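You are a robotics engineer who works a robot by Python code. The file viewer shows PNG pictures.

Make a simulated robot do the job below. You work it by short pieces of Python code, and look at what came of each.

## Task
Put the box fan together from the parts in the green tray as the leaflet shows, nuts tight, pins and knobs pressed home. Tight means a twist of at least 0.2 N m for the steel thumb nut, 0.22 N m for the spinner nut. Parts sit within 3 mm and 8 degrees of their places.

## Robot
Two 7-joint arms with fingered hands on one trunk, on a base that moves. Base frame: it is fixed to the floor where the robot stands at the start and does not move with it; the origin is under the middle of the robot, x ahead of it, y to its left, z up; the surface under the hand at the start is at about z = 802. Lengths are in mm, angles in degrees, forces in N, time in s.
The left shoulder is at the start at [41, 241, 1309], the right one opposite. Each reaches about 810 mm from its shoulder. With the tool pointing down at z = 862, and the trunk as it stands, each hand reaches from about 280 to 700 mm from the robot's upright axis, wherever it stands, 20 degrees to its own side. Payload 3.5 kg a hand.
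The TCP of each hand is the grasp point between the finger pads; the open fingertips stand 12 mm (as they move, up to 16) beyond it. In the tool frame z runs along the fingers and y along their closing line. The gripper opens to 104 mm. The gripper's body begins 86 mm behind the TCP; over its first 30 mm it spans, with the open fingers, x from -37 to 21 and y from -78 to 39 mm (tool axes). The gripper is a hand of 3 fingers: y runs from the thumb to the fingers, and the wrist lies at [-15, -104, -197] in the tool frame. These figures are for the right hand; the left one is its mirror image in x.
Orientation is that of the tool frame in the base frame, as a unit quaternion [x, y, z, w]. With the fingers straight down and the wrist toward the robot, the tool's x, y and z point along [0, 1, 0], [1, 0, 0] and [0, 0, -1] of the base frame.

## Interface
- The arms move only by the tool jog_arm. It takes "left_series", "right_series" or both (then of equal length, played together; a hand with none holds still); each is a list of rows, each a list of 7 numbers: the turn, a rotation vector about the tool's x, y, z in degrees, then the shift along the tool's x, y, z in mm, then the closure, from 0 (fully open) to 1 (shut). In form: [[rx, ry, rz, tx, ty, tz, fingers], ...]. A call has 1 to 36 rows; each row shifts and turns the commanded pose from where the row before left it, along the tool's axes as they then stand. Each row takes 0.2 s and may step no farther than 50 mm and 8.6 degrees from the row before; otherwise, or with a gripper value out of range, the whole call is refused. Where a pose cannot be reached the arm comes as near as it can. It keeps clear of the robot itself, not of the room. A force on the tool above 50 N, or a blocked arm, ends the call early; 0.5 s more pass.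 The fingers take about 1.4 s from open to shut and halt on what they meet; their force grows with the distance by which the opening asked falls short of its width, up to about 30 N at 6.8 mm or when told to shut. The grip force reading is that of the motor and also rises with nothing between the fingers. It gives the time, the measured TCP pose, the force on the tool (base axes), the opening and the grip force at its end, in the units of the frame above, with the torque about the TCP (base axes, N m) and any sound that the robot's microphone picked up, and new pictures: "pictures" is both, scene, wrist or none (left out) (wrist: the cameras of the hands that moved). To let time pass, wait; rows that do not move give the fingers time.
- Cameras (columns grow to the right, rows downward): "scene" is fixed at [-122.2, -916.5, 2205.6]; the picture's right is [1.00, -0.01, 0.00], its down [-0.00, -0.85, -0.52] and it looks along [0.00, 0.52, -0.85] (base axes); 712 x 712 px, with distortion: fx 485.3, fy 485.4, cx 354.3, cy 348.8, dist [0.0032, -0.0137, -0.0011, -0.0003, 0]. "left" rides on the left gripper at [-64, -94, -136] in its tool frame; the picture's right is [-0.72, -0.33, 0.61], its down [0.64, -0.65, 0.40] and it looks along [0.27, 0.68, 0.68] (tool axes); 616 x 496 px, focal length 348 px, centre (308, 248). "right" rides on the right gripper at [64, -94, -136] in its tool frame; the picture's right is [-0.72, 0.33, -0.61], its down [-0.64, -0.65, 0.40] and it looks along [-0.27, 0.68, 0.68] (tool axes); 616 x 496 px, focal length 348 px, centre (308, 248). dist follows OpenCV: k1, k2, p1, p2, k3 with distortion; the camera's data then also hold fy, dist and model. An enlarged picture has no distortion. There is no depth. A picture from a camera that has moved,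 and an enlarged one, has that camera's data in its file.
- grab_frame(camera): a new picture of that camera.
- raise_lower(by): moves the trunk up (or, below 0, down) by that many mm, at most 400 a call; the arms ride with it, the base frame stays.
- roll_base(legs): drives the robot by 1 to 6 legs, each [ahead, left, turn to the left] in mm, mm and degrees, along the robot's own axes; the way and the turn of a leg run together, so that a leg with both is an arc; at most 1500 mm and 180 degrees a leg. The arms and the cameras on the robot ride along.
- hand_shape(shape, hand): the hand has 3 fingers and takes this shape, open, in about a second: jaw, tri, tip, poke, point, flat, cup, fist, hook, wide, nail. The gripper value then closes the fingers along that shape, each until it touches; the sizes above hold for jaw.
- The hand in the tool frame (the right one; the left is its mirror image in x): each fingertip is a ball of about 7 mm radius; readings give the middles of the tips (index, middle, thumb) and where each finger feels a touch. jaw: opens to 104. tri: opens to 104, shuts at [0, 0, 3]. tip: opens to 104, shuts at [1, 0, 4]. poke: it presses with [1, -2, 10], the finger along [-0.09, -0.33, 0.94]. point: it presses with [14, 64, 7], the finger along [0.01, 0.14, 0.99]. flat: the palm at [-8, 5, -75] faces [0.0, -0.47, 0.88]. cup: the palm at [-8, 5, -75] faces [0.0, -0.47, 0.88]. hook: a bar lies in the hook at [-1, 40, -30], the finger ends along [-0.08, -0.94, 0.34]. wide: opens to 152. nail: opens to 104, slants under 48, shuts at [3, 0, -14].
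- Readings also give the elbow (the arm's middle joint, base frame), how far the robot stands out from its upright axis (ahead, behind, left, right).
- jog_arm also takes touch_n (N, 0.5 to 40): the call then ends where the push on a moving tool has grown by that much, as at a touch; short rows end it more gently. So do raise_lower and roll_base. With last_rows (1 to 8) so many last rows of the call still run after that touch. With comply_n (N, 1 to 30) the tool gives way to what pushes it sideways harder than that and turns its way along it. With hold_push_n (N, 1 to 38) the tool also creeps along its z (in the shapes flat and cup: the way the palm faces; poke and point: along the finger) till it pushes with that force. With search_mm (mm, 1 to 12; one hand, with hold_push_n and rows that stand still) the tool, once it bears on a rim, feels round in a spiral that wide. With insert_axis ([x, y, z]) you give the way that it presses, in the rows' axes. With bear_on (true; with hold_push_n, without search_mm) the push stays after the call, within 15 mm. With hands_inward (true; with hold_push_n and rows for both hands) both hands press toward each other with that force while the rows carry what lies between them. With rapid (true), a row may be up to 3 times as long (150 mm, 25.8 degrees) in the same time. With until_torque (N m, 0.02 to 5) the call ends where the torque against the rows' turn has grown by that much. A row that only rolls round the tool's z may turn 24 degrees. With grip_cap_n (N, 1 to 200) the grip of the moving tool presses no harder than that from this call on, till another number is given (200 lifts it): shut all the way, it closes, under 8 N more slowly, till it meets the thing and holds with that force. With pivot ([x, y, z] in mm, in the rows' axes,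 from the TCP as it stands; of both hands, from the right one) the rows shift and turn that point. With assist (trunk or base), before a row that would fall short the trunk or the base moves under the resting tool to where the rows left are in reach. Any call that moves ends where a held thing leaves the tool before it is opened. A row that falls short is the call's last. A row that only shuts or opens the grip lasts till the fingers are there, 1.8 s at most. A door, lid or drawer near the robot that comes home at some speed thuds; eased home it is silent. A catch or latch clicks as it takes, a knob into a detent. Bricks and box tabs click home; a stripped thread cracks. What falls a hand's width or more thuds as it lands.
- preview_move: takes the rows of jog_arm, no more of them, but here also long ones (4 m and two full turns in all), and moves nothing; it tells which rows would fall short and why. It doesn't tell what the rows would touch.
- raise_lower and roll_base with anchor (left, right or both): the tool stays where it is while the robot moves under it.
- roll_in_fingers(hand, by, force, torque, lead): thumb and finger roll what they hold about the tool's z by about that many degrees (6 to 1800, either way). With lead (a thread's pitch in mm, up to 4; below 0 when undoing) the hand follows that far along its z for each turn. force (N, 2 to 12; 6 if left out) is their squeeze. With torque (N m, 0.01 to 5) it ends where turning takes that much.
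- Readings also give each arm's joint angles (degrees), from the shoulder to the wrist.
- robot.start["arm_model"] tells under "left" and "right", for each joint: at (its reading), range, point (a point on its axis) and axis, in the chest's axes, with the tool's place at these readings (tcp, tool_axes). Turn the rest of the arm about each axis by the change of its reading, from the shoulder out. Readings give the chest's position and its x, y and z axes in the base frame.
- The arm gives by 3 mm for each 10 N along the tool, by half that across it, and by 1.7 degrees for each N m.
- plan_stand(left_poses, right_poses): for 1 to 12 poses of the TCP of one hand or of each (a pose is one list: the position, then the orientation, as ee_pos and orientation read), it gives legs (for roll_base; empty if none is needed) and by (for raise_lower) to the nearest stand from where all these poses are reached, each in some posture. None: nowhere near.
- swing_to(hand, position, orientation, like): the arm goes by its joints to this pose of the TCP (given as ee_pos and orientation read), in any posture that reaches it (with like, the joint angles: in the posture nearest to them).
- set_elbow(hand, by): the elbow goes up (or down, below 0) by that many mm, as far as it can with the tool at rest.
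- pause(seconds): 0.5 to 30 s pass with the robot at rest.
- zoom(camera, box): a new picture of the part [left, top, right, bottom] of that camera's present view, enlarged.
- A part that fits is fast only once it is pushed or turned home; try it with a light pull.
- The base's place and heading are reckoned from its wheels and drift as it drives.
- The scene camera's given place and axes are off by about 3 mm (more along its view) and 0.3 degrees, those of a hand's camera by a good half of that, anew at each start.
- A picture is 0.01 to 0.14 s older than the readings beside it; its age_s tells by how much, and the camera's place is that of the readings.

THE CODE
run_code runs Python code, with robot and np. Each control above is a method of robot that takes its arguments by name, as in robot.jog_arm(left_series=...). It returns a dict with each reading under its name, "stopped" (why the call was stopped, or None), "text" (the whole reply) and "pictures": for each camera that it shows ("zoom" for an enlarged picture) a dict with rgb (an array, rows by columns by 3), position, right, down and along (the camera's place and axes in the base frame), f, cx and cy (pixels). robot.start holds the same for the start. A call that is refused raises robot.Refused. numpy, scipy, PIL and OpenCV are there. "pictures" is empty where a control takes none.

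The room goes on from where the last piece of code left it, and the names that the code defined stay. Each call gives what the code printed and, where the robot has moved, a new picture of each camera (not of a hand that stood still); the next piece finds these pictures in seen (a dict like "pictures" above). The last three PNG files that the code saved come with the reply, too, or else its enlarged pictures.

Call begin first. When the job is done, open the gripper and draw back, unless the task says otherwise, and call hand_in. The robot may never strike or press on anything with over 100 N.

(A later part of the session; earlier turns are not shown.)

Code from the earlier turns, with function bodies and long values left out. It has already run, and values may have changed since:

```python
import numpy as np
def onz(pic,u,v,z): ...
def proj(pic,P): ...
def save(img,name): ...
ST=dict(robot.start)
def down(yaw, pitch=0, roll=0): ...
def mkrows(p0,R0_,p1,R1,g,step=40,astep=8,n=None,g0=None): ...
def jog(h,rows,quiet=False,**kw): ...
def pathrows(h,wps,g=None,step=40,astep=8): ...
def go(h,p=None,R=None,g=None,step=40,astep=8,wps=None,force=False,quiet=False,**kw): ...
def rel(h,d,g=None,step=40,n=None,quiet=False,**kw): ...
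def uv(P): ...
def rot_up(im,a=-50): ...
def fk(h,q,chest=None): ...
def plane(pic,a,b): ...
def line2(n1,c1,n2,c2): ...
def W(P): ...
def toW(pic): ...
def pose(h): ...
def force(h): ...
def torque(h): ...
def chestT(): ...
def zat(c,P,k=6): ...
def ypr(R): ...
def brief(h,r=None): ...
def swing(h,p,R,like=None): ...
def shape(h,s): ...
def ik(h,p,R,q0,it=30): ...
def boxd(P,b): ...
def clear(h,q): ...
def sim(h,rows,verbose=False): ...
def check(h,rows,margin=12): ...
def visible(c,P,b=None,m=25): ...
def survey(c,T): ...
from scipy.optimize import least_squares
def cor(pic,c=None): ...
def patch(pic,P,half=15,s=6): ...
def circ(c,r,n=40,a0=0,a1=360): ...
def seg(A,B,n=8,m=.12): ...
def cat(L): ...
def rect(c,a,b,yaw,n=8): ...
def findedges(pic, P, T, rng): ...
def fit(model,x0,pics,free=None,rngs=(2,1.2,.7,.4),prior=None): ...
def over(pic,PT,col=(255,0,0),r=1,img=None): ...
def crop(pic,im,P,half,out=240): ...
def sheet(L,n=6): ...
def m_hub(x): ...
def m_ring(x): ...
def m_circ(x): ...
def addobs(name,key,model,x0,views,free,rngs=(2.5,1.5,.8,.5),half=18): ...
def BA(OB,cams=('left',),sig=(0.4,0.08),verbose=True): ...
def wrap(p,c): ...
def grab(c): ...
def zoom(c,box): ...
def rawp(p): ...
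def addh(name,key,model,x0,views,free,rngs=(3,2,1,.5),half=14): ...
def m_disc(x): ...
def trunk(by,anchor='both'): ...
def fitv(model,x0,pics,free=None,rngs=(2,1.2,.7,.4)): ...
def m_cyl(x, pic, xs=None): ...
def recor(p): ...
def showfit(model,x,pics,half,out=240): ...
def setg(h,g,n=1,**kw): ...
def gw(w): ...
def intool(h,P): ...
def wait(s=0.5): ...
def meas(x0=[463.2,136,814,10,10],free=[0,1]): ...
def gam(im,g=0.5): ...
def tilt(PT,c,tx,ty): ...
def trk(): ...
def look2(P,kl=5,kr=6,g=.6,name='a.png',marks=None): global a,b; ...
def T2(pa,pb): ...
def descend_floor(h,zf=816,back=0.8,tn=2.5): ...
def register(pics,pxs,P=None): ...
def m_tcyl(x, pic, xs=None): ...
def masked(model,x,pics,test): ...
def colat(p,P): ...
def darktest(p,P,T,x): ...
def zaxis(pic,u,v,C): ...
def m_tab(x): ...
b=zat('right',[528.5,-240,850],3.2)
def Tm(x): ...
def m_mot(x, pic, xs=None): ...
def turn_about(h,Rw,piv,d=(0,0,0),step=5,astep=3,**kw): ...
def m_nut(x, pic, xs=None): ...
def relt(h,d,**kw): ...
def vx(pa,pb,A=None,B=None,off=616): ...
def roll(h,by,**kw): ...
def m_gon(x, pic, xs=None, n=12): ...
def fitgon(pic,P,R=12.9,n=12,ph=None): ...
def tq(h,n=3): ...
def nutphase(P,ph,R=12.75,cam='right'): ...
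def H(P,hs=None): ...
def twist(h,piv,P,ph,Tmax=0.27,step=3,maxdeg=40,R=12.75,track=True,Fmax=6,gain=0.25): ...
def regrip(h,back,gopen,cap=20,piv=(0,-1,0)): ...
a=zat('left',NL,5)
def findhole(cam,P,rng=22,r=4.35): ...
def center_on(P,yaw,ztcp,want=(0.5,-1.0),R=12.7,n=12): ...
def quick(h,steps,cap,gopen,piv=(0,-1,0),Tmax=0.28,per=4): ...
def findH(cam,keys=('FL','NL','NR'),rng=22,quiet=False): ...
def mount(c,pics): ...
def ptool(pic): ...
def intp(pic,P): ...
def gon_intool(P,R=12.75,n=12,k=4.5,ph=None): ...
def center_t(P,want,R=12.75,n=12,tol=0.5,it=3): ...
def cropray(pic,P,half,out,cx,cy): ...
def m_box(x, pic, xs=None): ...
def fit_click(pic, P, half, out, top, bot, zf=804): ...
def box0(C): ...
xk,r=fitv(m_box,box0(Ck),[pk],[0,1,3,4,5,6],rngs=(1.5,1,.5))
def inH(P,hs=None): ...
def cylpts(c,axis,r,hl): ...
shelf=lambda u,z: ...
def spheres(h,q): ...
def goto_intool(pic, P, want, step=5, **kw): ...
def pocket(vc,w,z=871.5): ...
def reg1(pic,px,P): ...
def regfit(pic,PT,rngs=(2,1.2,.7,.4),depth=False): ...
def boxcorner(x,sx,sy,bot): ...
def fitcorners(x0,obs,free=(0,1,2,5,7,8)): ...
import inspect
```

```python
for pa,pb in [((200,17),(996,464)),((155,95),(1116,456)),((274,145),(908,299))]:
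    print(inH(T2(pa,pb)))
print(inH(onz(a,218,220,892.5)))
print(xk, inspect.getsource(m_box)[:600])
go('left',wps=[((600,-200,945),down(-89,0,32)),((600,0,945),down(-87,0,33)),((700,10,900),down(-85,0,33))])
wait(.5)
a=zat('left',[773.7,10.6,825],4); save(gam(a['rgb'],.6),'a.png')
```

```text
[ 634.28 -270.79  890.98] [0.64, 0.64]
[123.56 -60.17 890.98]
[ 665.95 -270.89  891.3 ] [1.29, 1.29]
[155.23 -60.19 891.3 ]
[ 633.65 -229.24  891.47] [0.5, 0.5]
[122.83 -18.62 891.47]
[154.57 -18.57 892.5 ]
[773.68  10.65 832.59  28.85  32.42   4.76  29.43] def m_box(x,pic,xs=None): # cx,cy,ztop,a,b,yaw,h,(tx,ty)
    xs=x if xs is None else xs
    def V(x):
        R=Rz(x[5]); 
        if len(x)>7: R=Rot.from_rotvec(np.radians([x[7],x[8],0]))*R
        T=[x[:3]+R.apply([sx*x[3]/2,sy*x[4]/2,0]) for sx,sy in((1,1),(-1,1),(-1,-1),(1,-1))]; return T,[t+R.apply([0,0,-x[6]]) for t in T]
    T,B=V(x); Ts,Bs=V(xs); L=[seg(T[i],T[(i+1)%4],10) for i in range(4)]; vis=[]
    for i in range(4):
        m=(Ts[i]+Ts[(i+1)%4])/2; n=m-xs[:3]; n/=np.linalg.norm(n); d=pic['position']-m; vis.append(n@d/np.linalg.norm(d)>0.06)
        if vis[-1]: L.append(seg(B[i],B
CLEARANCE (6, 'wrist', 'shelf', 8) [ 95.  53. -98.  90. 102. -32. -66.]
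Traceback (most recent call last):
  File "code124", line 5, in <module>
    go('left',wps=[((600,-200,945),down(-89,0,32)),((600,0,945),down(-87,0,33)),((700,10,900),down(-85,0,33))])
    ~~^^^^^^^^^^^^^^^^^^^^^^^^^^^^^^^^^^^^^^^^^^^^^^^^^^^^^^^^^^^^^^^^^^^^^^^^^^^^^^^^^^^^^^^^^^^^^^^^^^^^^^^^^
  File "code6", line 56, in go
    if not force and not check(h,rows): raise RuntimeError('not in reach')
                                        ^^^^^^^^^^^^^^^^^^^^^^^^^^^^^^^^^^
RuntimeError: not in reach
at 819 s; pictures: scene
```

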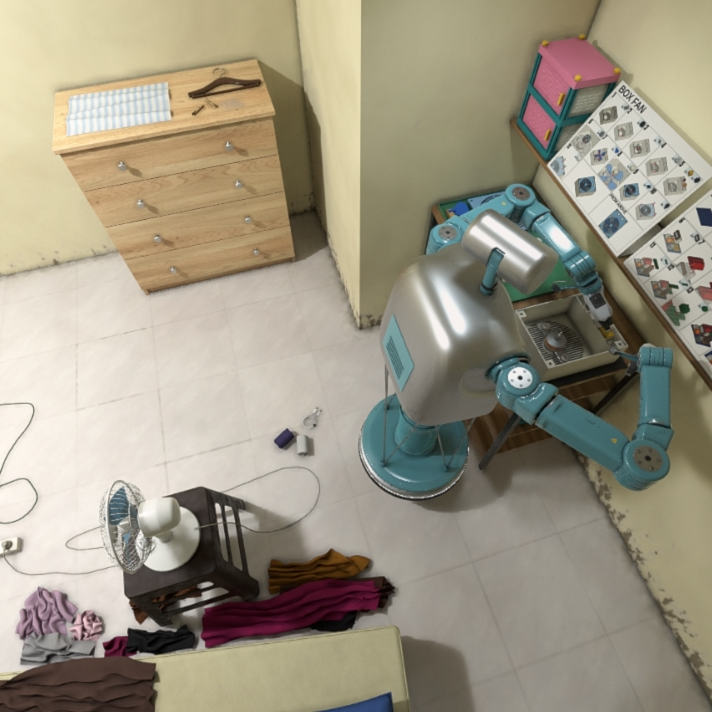

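```python
go('left',wps=[((600,-200,945),down(-89,0,32)),((600,0,945),down(-87,0,33)),((660,10,880),down(-85,0,33)),((735,10,868),down(-85,0,33))])
wait(.5)
a=zat('left',[773.7,10.6,825],4)
save(over(a,m_box(xk,a),img=gam(a['rgb'],.6),r=.8),'a.png')
```

```text
near (29, 'wrist', 'shelf', 10)
left t=821.3 p=[730.37   9.35 866.5 ] ypr=[-85.42   0.25  32.55] F=[ 0.7  0.3 -0.4] T=[-0.02  0.01  0.02] w=58.1 gf=0.1 elb=[ 388.  230. 1105.]
at 822 s; pictures: scene, left, a.png
```

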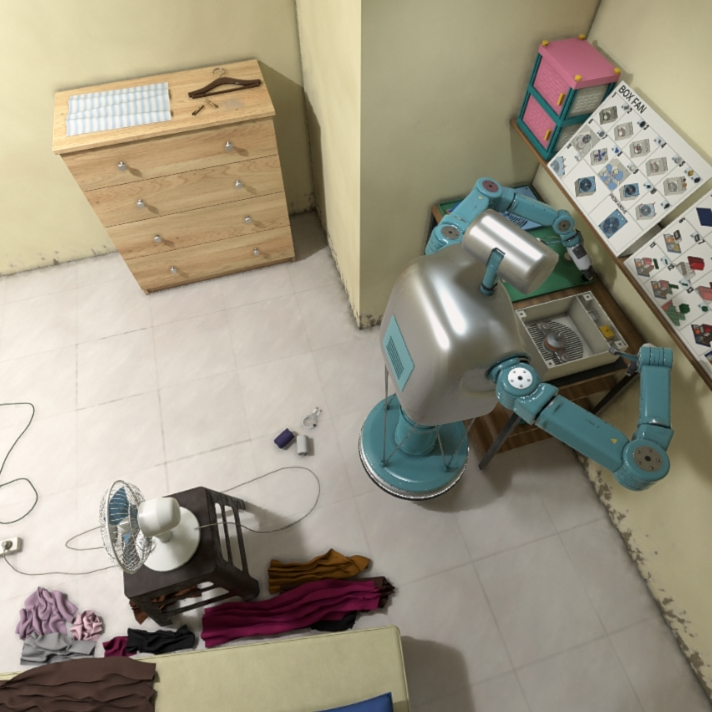

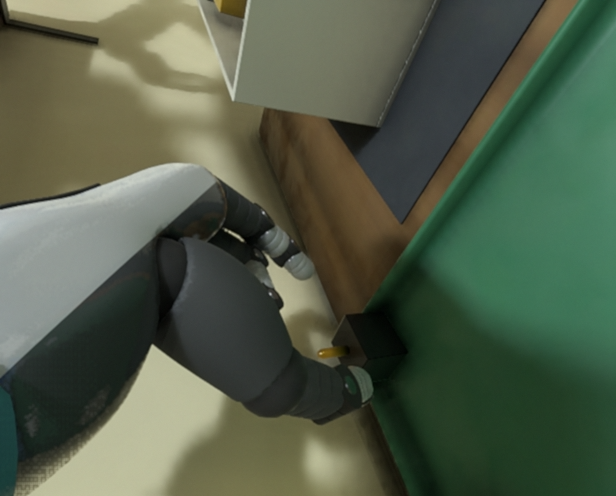

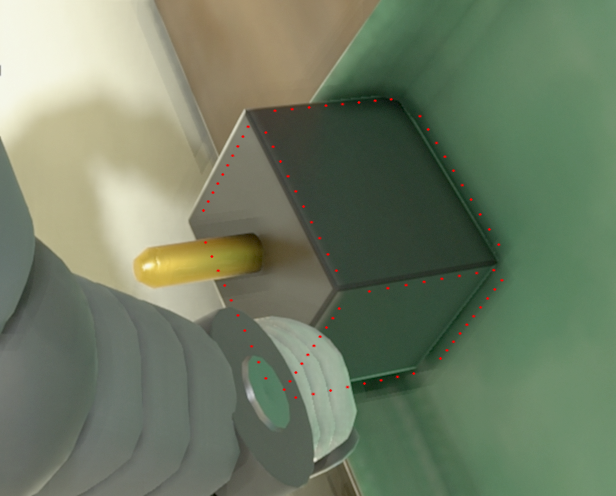

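```python
R=down(-85.2,0,33)
go('left',wps=[((757,10.6,852),R)],step=15)
go('left',(772,10.6,828),R,step=4,touch_n=4)
wait(.5)
a=zat('left',[773.7,10.6,825],3); save(gam(a['rgb'],.6),'a.png'); print(intp(a,[773.7,10.6,825]))
```

```text
left t=822.6 p=[758.01  11.41 854.4 ] ypr=[-84.89  -0.21  33.15] F=[0.5 0.4 1.7] T=[-0.02  0.02 -0.05] w=58.1 gf=0.1 elb=[ 401.  208. 1092.]
left t=824.8 p=[772.98   9.92 828.3 ] ypr=[-85.54  -0.06  33.09] F=[-0.1  0.  -0.1] T=[-0.03  0.04 -0.01] w=58.1 gf=0.0 elb=[ 413.  185. 1072.]
[-1.4  -1.66  1.59]
at 825 s; pictures: scene, left, a.png
```

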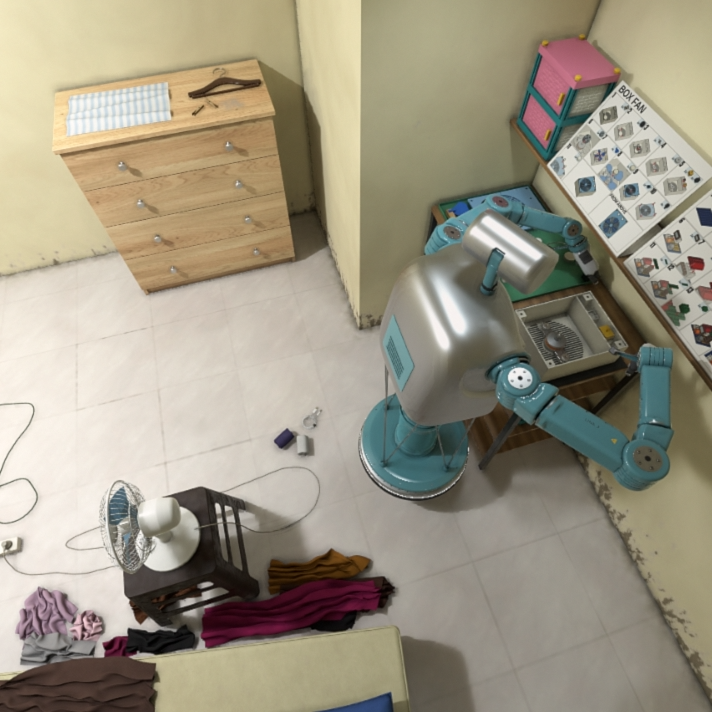

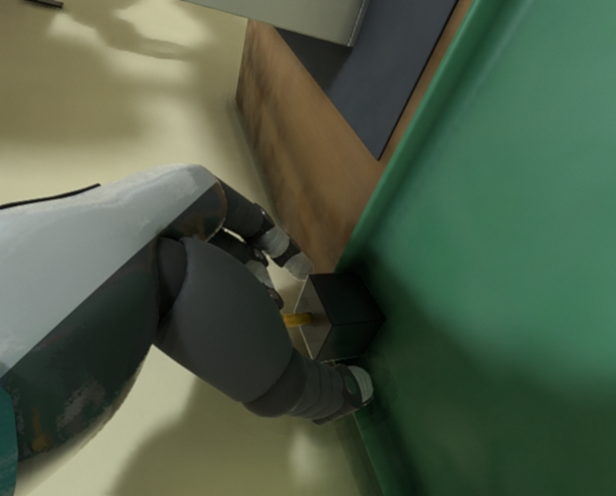

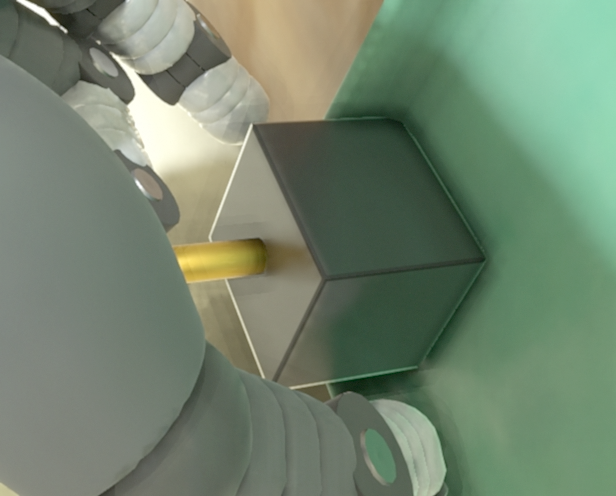

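```python
setg('left',1.0,grip_cap_n=11); wait(.5)
zpick=pose('left')[0][2]; print(pose('left')[0])
rel('left',[-3,0,15],step=5,touch_n=5)
print(ST.get('left_opening'))
go('left',wps=[((720,40,852),R),((640,90,860),R)],step=20)
wait(.5)
a=grab('left'); a=zat('left',pose('left')[0],3); save(gam(a['rgb'],.6),'a.png')
```

```text
w 28.2 gf 5.2 tips [[0.0, 19.3, 4.0], [8.4, -3.6, -51.1], [0.0, -22.7, 3.2]] {'left_mean force': [-0.07, -0.39, 0.05], 'left_touch': [[-1.0, 16.0, 5.2], None, [-0.2, -17.1, 2.7]], 'right_mean force': [-0.19, -0.14, 0.05]}
[772.84   8.71 828.  ]
left t=829.0 p=[769.41   9.8  842.7 ] ypr=[-85.44  -0.02  33.08] F=[ 0.1 -0.7 -0.2] T=[-0.02  0.01 -0.01] w=29.3 gf=4.9 elb=[ 409.  192. 1080.]
  left_touch: [[-0.8, 14.3, 3.6], None, [0.5, -17.8, 2.4]]
None
left t=831.1 p=[639.68  90.69 860.5 ] ypr=[-84.99   0.46  32.99] F=[-0.2  0.3  0.1] T=[-0.03  0.01  0.  ] w=29.3 gf=5.0 elb=[ 295.  304. 1114.]
  left_touch: [[-0.1, 14.7, 3.5], None, [0.1, -17.8, 2.9]]
at 832 s; pictures: scene, left, a.png
```

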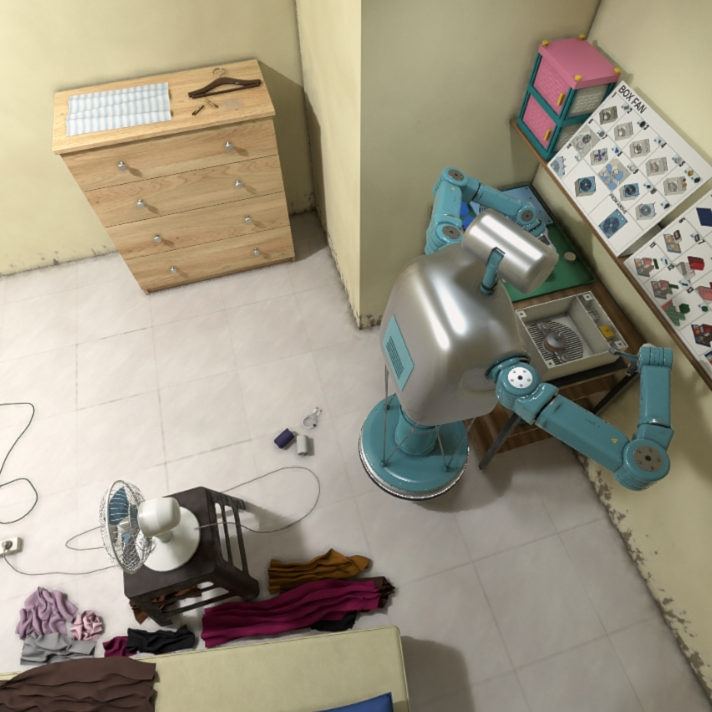

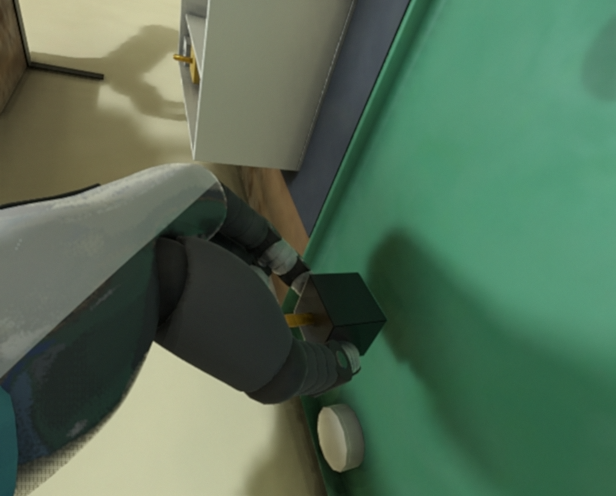

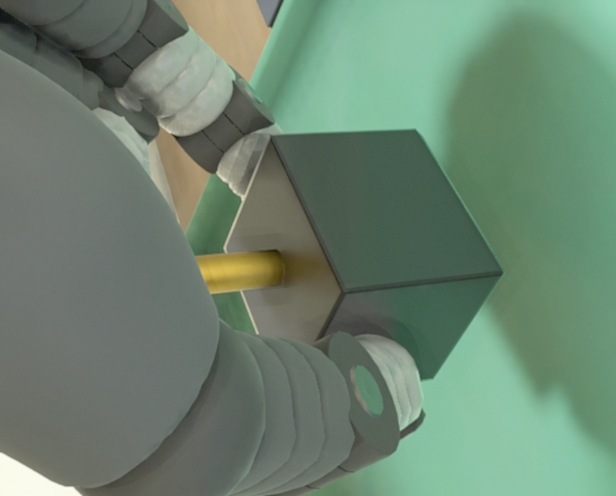

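```python
R0=down(0,0,33)
go('left',(610,100,860),R0,step=20,astep=6)
go('left',(610,100,836),R0,step=8)
rel('left',[0,0,-12],step=1,touch_n=2)
wait(.5)
a=zat('left',pose('left')[0],3); save(gam(a['rgb'],.6),'a.png')
```

```text
left t=835.0 p=[608.66  98.97 859.9 ] ypr=[ 0.08  0.11 33.1 ] F=[-1.1 -0.2 -0.5] T=[-0.04 -0.02 -0.02] w=29.3 gf=5.5 elb=[ 362.  244. 1068.]
  left_touch: [[0.0, 14.3, 4.3], None, [0.5, -18.5, 2.8]]
left t=836.0 p=[610.91 100.3  836.2 ] ypr=[ 0.1   0.05 33.19] F=[ 0.4  0.6 -0.7] T=[ 0.01 -0.01  0.  ] w=28.5 gf=5.2 elb=[ 358.  242. 1059.]
  left_touch: [[0.0, 13.7, 4.1], None, [0.5, -18.2, 2.5]]
left t=838.6 p=[610.43  99.71 828.2 ] ypr=[ 0.1   0.05 33.19] F=[-0.1 -0.1  1.1] T=[0.01 0.02 0.  ] w=28.1 gf=5.2 elb=[ 361.  242. 1057.]
  STOPPED: stopped in row 11 (left hand): the force on the tool changed by as much as was asked; the commanded pose now lies on the row's line, as far along as the tool got
  left_touch: [[-0.3, 15.5, 3.7], None, [0.2, -16.4, 2.6]]
  stopped in row 11 (left hand): the force on the tool changed by as much as was asked; the commanded pose now lies on the row's line, as far along as the tool got
at 839 s; pictures: scene, left, a.png
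```

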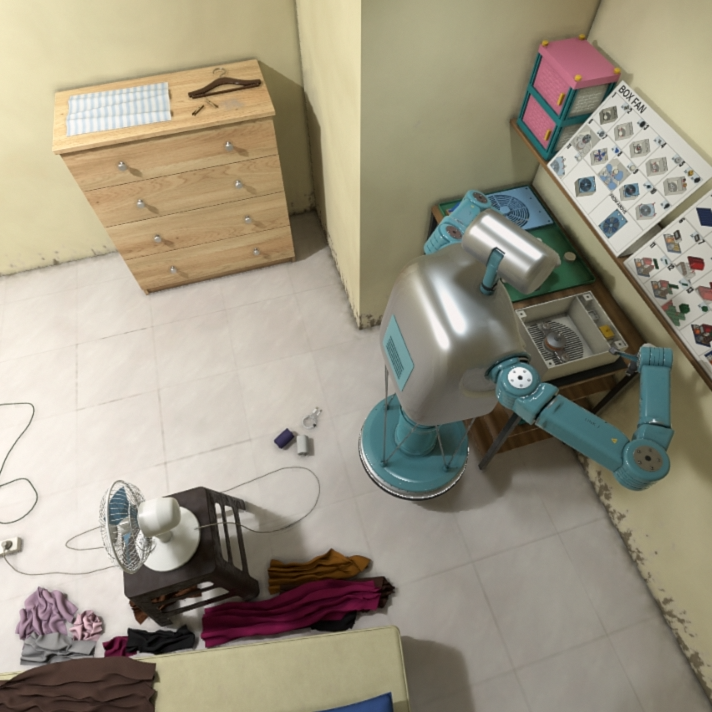

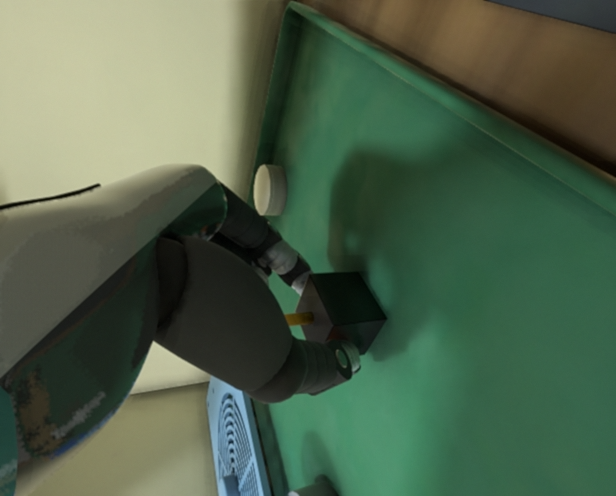

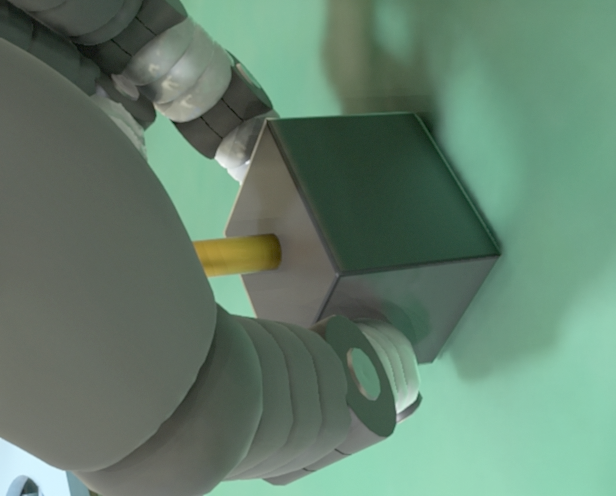

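```python
setg('left',0.45); wait(.5)
rel('left',[0,-10,42],step=10)
wait(.5); pk1=zat('left',[610,100,820],4)
R=down(-89,0,32)
go('left',(595,100,870),R,step=20,astep=7)
wait(.5); pk2=zat('left',[610,100,820],4)
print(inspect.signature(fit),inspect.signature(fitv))
xk2=np.array([609.5,101.5,832.6,32,28.5,0,28.5])
save(np.hstack([over(p_,m_box(xk2,p_),img=gam(p_['rgb'],.6),r=.8) for p_ in(pk1,pk2)]),'a.png')
```

```text
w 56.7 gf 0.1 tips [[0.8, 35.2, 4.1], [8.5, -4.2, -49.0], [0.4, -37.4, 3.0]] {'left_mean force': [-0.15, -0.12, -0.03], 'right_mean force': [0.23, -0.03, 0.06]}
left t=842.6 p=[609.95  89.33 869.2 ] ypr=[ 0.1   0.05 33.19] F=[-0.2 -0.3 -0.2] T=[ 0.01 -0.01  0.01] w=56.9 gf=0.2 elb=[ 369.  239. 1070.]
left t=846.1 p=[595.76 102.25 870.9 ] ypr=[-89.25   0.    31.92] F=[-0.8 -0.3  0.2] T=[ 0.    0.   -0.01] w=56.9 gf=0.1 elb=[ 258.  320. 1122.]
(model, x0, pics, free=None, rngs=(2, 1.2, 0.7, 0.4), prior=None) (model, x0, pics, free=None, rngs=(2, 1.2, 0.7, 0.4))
at 847 s; pictures: scene, left, a.png
```

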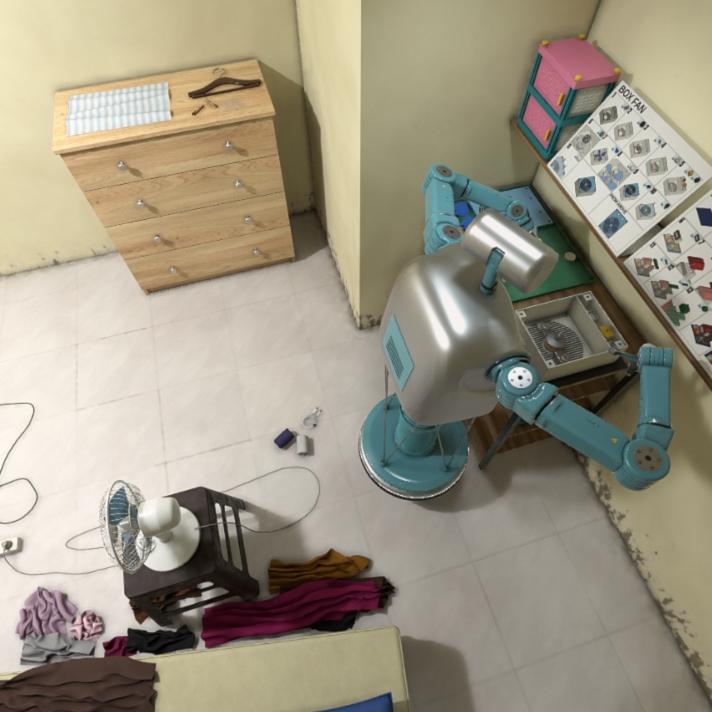

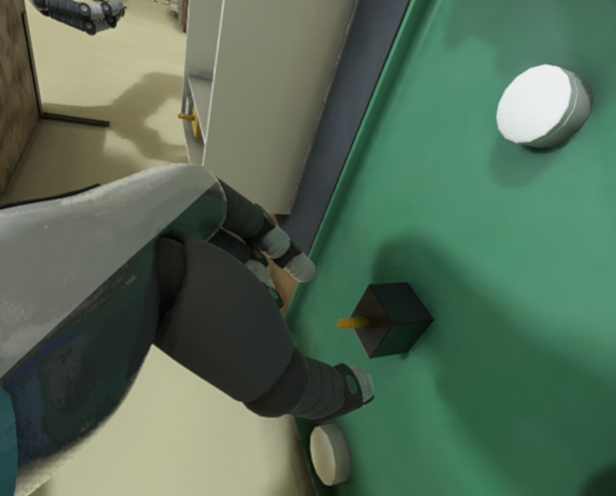

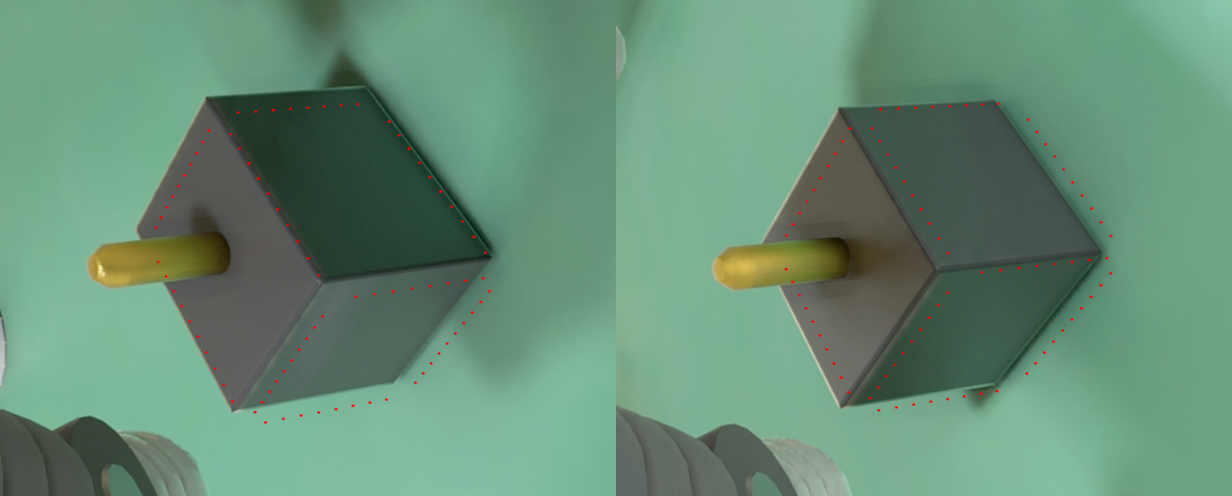

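```python
obs=[(pk1,(1,-1,0),np.array([207,97])),(pk1,(-1,-1,0),np.array([323,281])),(pk1,(-1,1,0),np.array([232,411])),(pk1,(1,1,0),np.array([136,227])),(pk1,(-1,-1,1),np.array([492,256])),(pk1,(1,-1,1),np.array([367,86])),
(pk2,(-1,-1,0),np.array([839-616,107])),(pk2,(-1,1,0),np.array([938-616,270])),(pk2,(1,1,0),np.array([841-616,407])),(pk2,(-1,1,1),np.array([1100-616,252])),(pk2,(-1,-1,1),np.array([996-616,100]))]
x,e=fitcorners(np.r_[xk2,0,0],obs,(0,1,2,3,4,5,6)); print(x.round(2),e)
xk2=x
R=down(-90+x[5],0,32)
go('left',(x[0]-12,x[1],852),R,step=10)
go('left',(x[0]-1,x[1]+.6,826.5),R,step=4,touch_n=4)
wait(.5)
setg('left',1.0,grip_cap_n=11); wait(.5)
print(pose('left')[0])
a=zat('left',x[:3]-[0,0,8],3); save(gam(a['rgb'],.6),'a.png')
```

```text
[610.99  99.47 834.48  31.88  28.69   0.14  28.53   0.     0.  ] 0.3902430729317493
left t=847.4 p=[597.    99.29 851.9 ] ypr=[-89.85  -0.37  32.2 ] F=[ 0.2 -0.7 -0.3] T=[0.03 0.   0.  ] w=56.9 gf=0.0 elb=[ 263.  318. 1115.]
left t=849.5 p=[612.19 100.03 827.6 ] ypr=[-89.99   0.05  32.  ] F=[-0.9 -0.2  0.5] T=[-0.02 -0.04  0.02] w=56.9 gf=0.1 elb=[ 279.  310. 1101.]
w 24.1 gf 10.9 tips [[0.4, 16.8, 3.9], [7.8, -2.9, -51.5], [-0.9, -21.8, 3.3]] {'left_mean force': [-0.02, -0.18, -0.02], 'left_touch': [[-0.8, 12.4, 4.2], None, [0.6, -16.7, 2.7]], 'right_mean force': [-0.03, -0.01, 0.14]}
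[612.22 100.86 827.7 ]
at 853 s; pictures: scene, left, a.png
```

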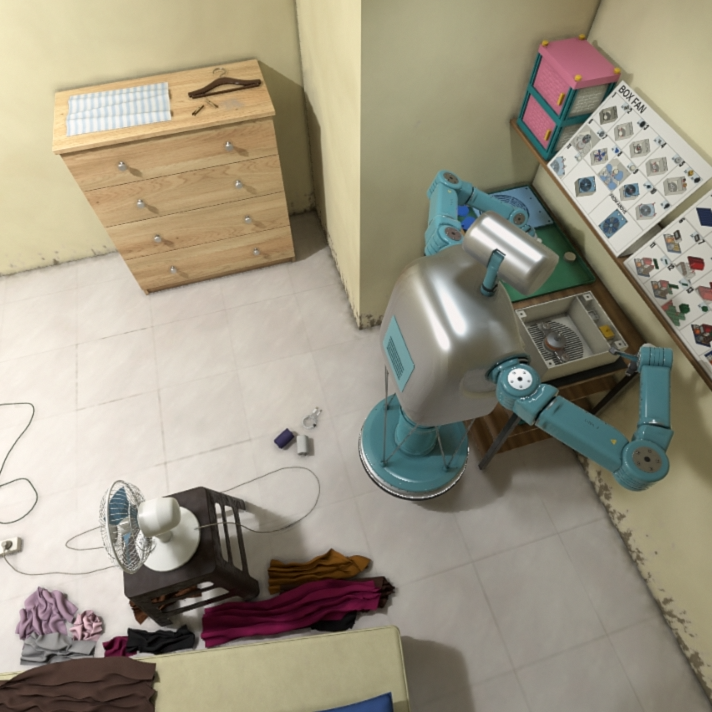

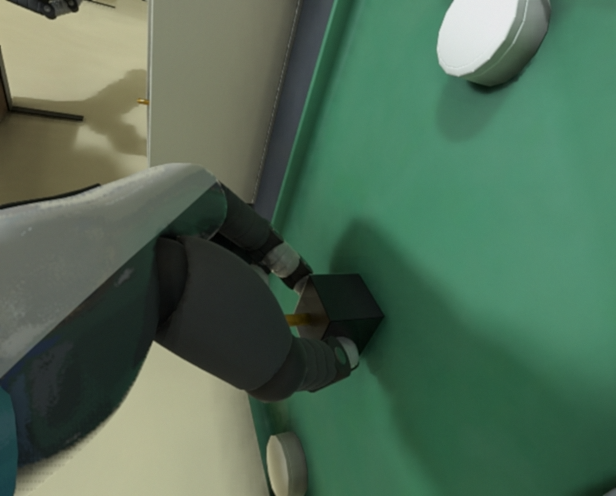

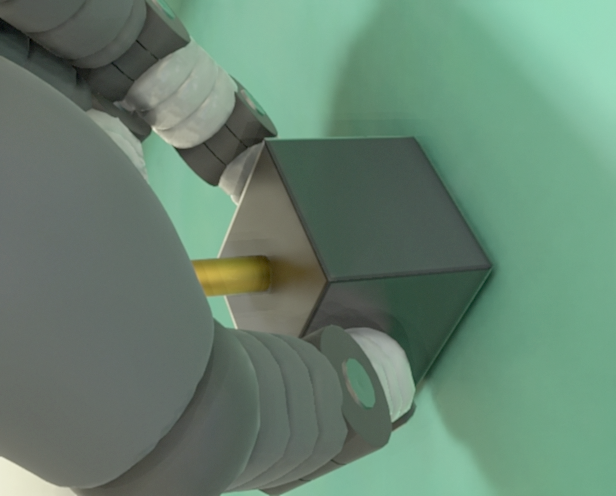

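```python
R=down(-90,0,32)
rel('left',[0,0,15],step=5,touch_n=5,quiet=True)
V=-172.5
go('left',wps=[((600,60,940),R),((600,V,940),R),((640,V,934),R)],step=25)
rel('right',[0,60,0],step=20)
go('left',(648,V,922),R,step=4,touch_n=3)
wait(.5)
look2(H([138,40,900]),4,5,0.6)
```

```text
near (28, 'wrist', 'shelf', 16)
left t=857.4 p=[ 639.18 -171.53  934.5 ] ypr=[-90.4    0.6   31.66] F=[-0.3 -0.   0.5] T=[0.   0.01 0.03] w=23.3 gf=10.6 elb=[ 423.  186. 1124.]
  left_touch: [[-0.3, 11.0, 3.9], None, [-0.8, -17.0, 2.9]]
right t=858.5 p=[ 572.67 -370.09  985.5 ] ypr=[28.2  -0.15  0.06] F=[-0.8  0.1  0.6] T=[ 0.02 -0.01  0.  ] w=10.0 gf=0.1 elb=[ 349. -674. 1178.]
  left_touch: [[-0.7, 12.6, 4.2], None, [-0.6, -15.3, 2.0]]
near (23, 'wrist', 'shelf', 3)
left t=859.8 p=[ 647.81 -173.38  923.  ] ypr=[-89.98   0.03  31.89] F=[-0.1 -0.1 -1.3] T=[ 0.   -0.02  0.02] w=21.7 gf=11.2 elb=[ 426.  179. 1120.]
  left_touch: [[-0.8, 12.5, 3.9], None, [-0.5, -16.6, 3.0]]
at 860 s; pictures: scene, right, left, a.png
```

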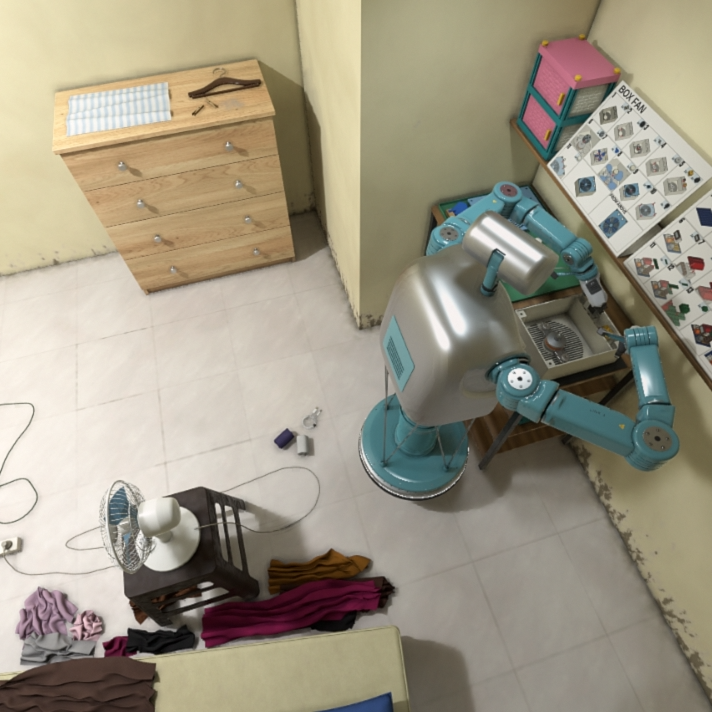

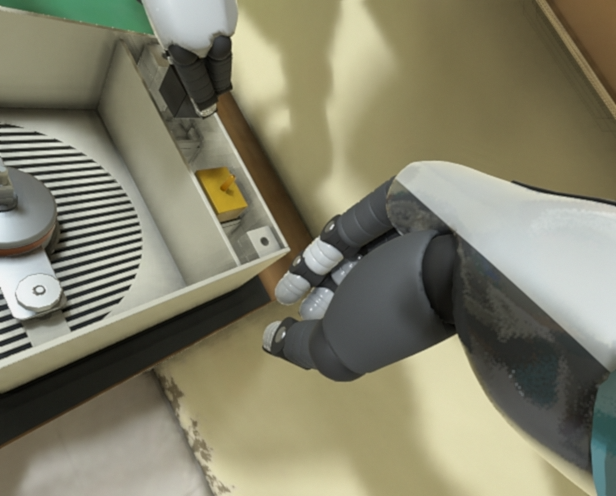

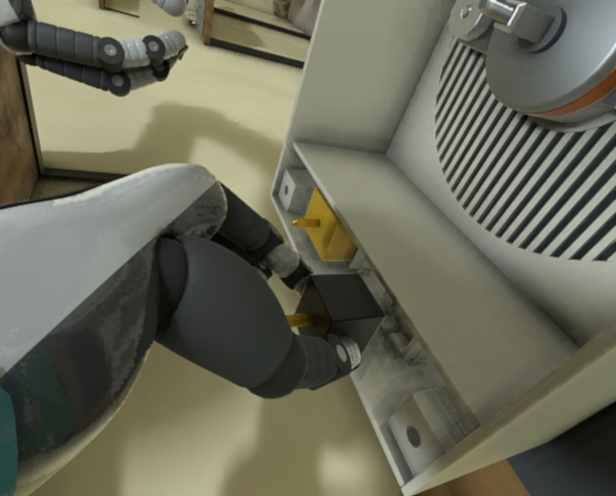

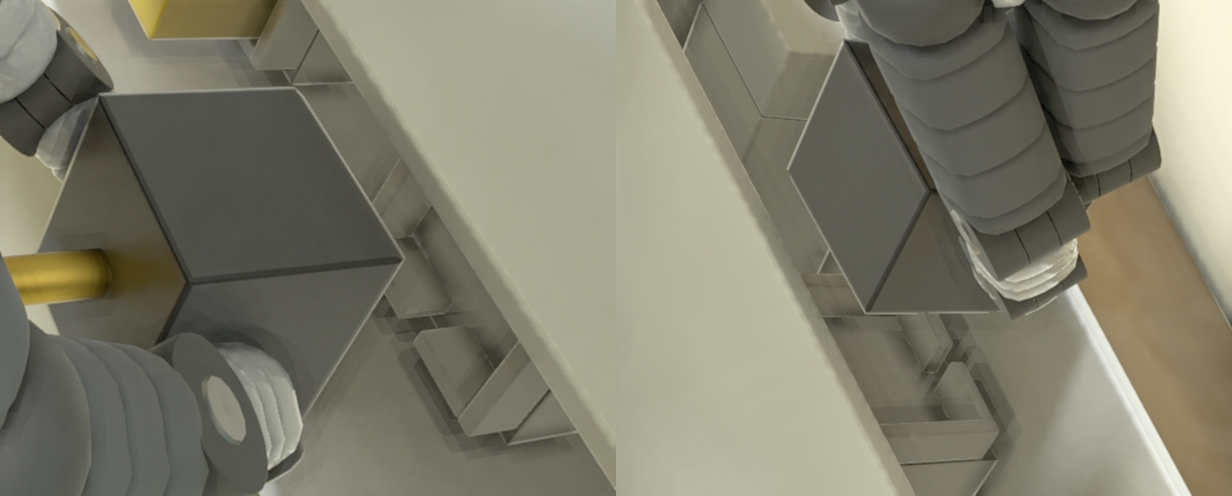

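```python
obs=[(a,(-1,-1,0),np.array([101,95])),(a,(-1,1,0),np.array([190,281])),(a,(-1,1,1),np.array([402,260])),(a,(-1,-1,1),np.array([294,88])),
(b,(-1,1,0),np.array([846-616,39])),(b,(-1,-1,0),np.array([930-616,191])),(b,(-1,-1,1),np.array([866-616,313])),(b,(-1,1,1),np.array([789-616,170]))]
x0=np.array([648,-171,930,31.9,28.6,0,28.5,0,0])
x,e=fitcorners(x0,obs); print(x.round(2),e)
Bc=np.mean([boxcorner(x,sx,sy,1) for sx in(-1,1) for sy in(-1,1)],0); print('bottom',inH(Bc))
for z in(871.5,873):
    print(z,'L outer far-left',inH(onz(a,468,436,z)),'R outer far-right',inH(onz(b,999-616,430,z)))
print('notch', inH(T2((413,341),(950,343))), inH(T2((398,318),(953,363))))
save(np.hstack([over(p_,pocket(40,30),img=gam(p_['rgb'],.6),r=.8) for p_ in(a,b)]),'a.png')
```

```text
[ 647.54 -169.77  929.56   31.9    28.6     0.36   28.5    -0.08   -0.49] 1.442739922531164
bottom [136.79  40.85 901.06]
871.5 L outer far-left [161.26  57.38 871.5 ] R outer far-right [157.08  21.83 871.5 ]
873 L outer far-left [159.59  58.22 873.  ] R outer far-right [155.83  20.81 873.  ]
[ 669.04 -168.32  872.19] [1.6, 1.6]
[ 668.28 -172.41  872.17] [2.33, 2.33]
notch [158.05  42.4  872.19] [157.29  38.31 872.17]
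at 860 s; pictures: a.png
```

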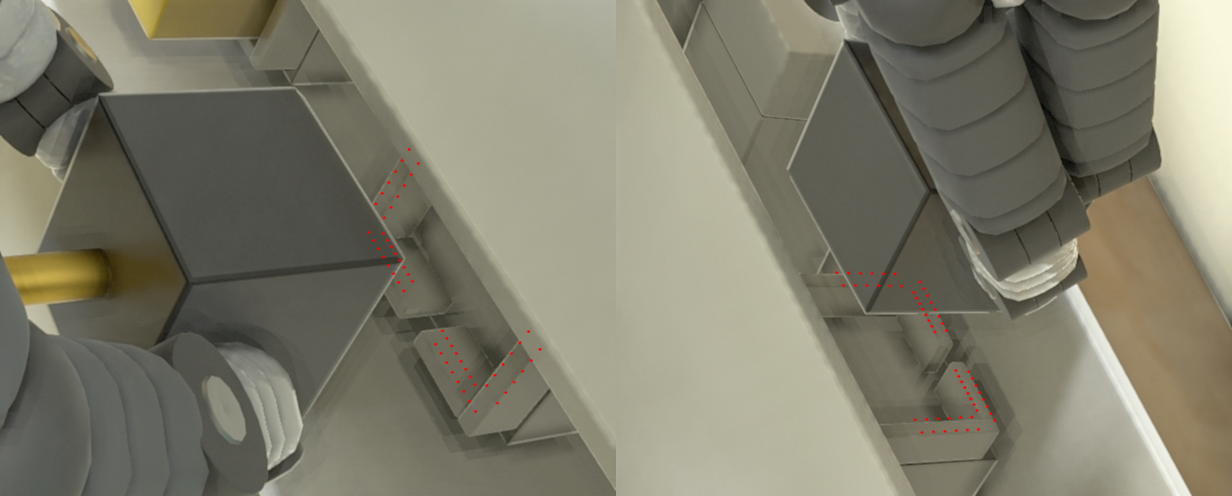

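```python
rel('left',[1.5,-0.5,-23],step=3,touch_n=3)
wait(.5)
look2(H([138,40,885]),4,5,0.6)
```

```text
left t=862.2 p=[ 651.03 -175.55  899.1 ] ypr=[-89.99   0.05  32.  ] F=[ 0.3 -0.4 -0.6] T=[ 0.    0.01 -0.03] w=21.7 gf=10.8 elb=[ 426.  177. 1113.]
  left_touch: [[-0.5, 13.1, 3.6], None, [-1.7, -15.9, 2.5]]
at 863 s; pictures: scene, left, a.png
```

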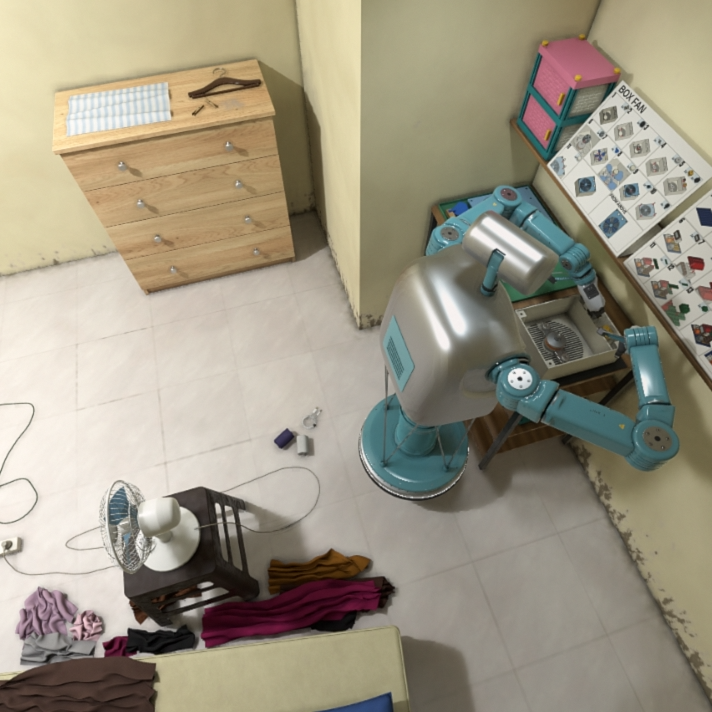

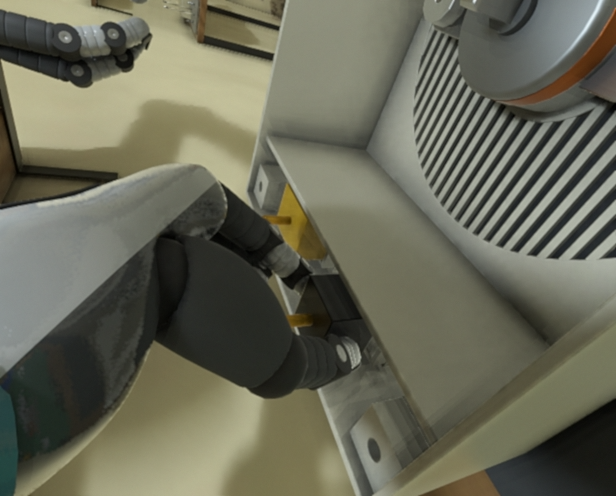

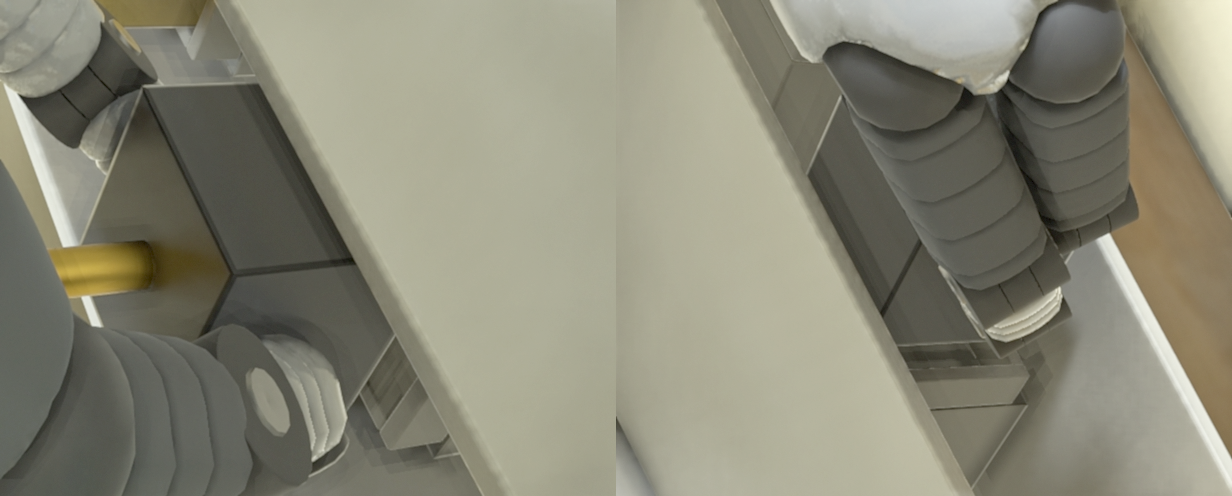

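```python
for zb in(876,877,878):
    print(zb,'R: block edge',inH(onz(b,896-616,344,zb))[1].round(1),'wall inner',inH(onz(b,912-616,368,872.2))[1].round(1),'outer',inH(onz(b,1029-616,375,872.2)).round(1),
      '| L: block edge',inH(onz(a,393,336,zb))[1].round(1),inH(onz(a,348,411,zb))[1].round(1),'wall inner',inH(onz(a,380,431,872.2)).round(1),'outer',inH(onz(a,388,449,872.2)).round(1))
print(inH(T2((233,275),(921,240))), inH(T2((143,88),(921,240))))
```

```text
876 R: block edge 26.7 wall inner 24.2 outer [156.5  21.3 872.2] | L: block edge 51.0 51.5 wall inner [159.1  54.7 872.2] outer [159.4  57.2 872.2]
877 R: block edge 26.0 wall inner 24.2 outer [156.5  21.3 872.2] | L: block edge 51.7 52.3 wall inner [159.1  54.7 872.2] outer [159.4  57.2 872.2]
878 R: block edge 25.3 wall inner 24.2 outer [156.5  21.3 872.2] | L: block edge 52.5 53.0 wall inner [159.1  54.7 872.2] outer [159.4  57.2 872.2]
[ 649.1  -170.97  892.21] [4.35, 4.35]
[ 633.33 -185.51  906.99] [1.17, 1.17]
[138.11  39.69 892.21] [122.38  25.11 906.99]
at 863 s; pictures: none, as the robot has not moved
```

```python
r=rel('left',[-0.3,0.3,-17],step=1,touch_n=3)
wait(.5); print(pose('left')[0],force('left'))
look2(H([138,40,885]),4,5,0.6)
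```

```text
left t=865.6 p=[ 649.29 -174.74  892.9 ] ypr=[-89.96  -0.06  32.01] F=[-0.1  0.8  1.6] T=[0.03 0.04 0.  ] w=22.3 gf=10.6 elb=[ 427.  174. 1106.]
  STOPPED: stopped in row 12 (left hand): the force on the tool changed by as much as was asked; the commanded pose now lies on the row's line, as far along as the tool got
  left_touch: [[-1.4, 13.1, 3.6], None, [0.0, -16.4, 3.0]]
  stopped in row 12 (left hand): the force on the tool changed by as much as was asked; the commanded pose now lies on the row's line, as far along as the tool got
[ 649.29 -174.74  892.9 ] [0.4  1.03 1.4 ]
at 866 s; pictures: scene, left, a.png
```

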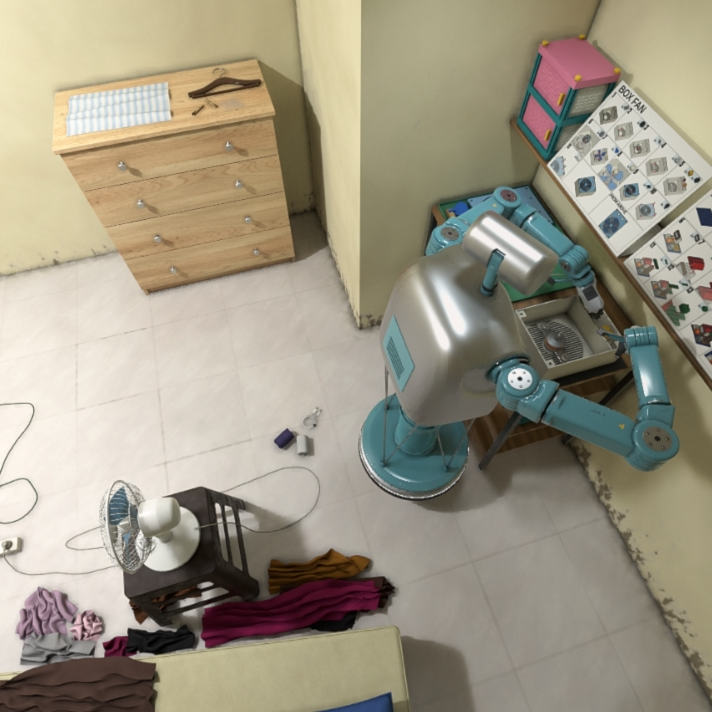

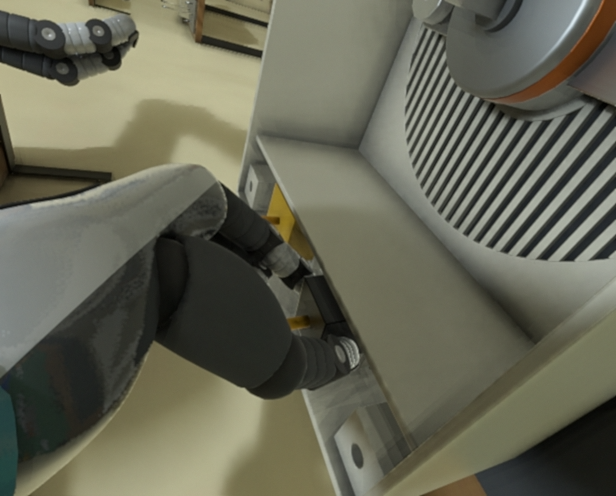

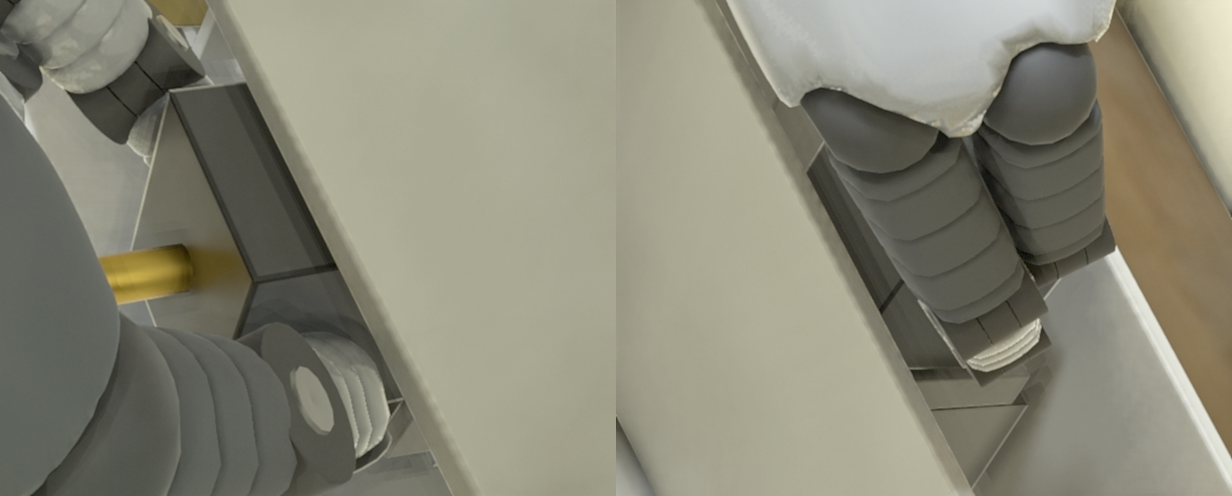

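```python
def fitbox_lines(x0,pts,lines,free=(0,1,2,5,7,8)):
    x=np.array(x0,float); free=list(free)
    def res(y):
        x[free]=y; r=[]
        for p,k,px in pts: r+=list((proj(p,boxcorner(x,*k))[0]-np.array(px))*np.linalg.norm(x[:3]-p['position'])/p['f'])
        for p,k1,k2,px in lines:
            A=proj(p,boxcorner(x,*k1))[0];B=proj(p,boxcorner(x,*k2))[0]; d=(B-A)/np.linalg.norm(B-A); w=np.array(px)-A
            r.append((d[0]*w[1]-d[1]*w[0])*np.linalg.norm(x[:3]-p['position'])/p['f'])
        return np.array(r)
    o=least_squares(res,x[free]); x[free]=o.x; return x,np.abs(o.fun).max()
x0=np.array([649,-171,900,31.9,28.6,0,28.5,0,0])
pts=[(a,(-1,-1,0),(170,90)),(a,(-1,1,0),(254,281)),(b,(-1,1,0),(826-616,143))]
lines=[(a,(-1,-1,0),(-1,-1,1),(245,84)),(a,(-1,1,0),(-1,1,1),(338,266)),(a,(-1,-1,0),(1,-1,0),(133,245)),(a,(-1,1,0),(1,1,0),(236,338)),(b,(-1,-1,0),(-1,-1,1),(880-616,312)),(b,(-1,-1,0),(-1,-1,1),(900-616,283)),(b,(-1,1,0),(-1,1,1),(807-616,173))]
x,e=fitbox_lines(x0,pts,lines); print(x.round(2),e)
print([inH(boxcorner(x,sx,sy,1)).round(1) for sx in(-1,1) for sy in(-1,1)])
```

```text
[ 649.75 -170.95  900.14   31.9    28.6     0.83   28.5    -1.36    4.07] 5.007911999885
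[array([121.1,  24.5, 873.2]), array([120.6,  53.1, 872.5]), array([152.9,  25. , 870.9]), array([152.4,  53.6, 870.3])]
at 866 s; pictures: none, as the robot has not moved
```

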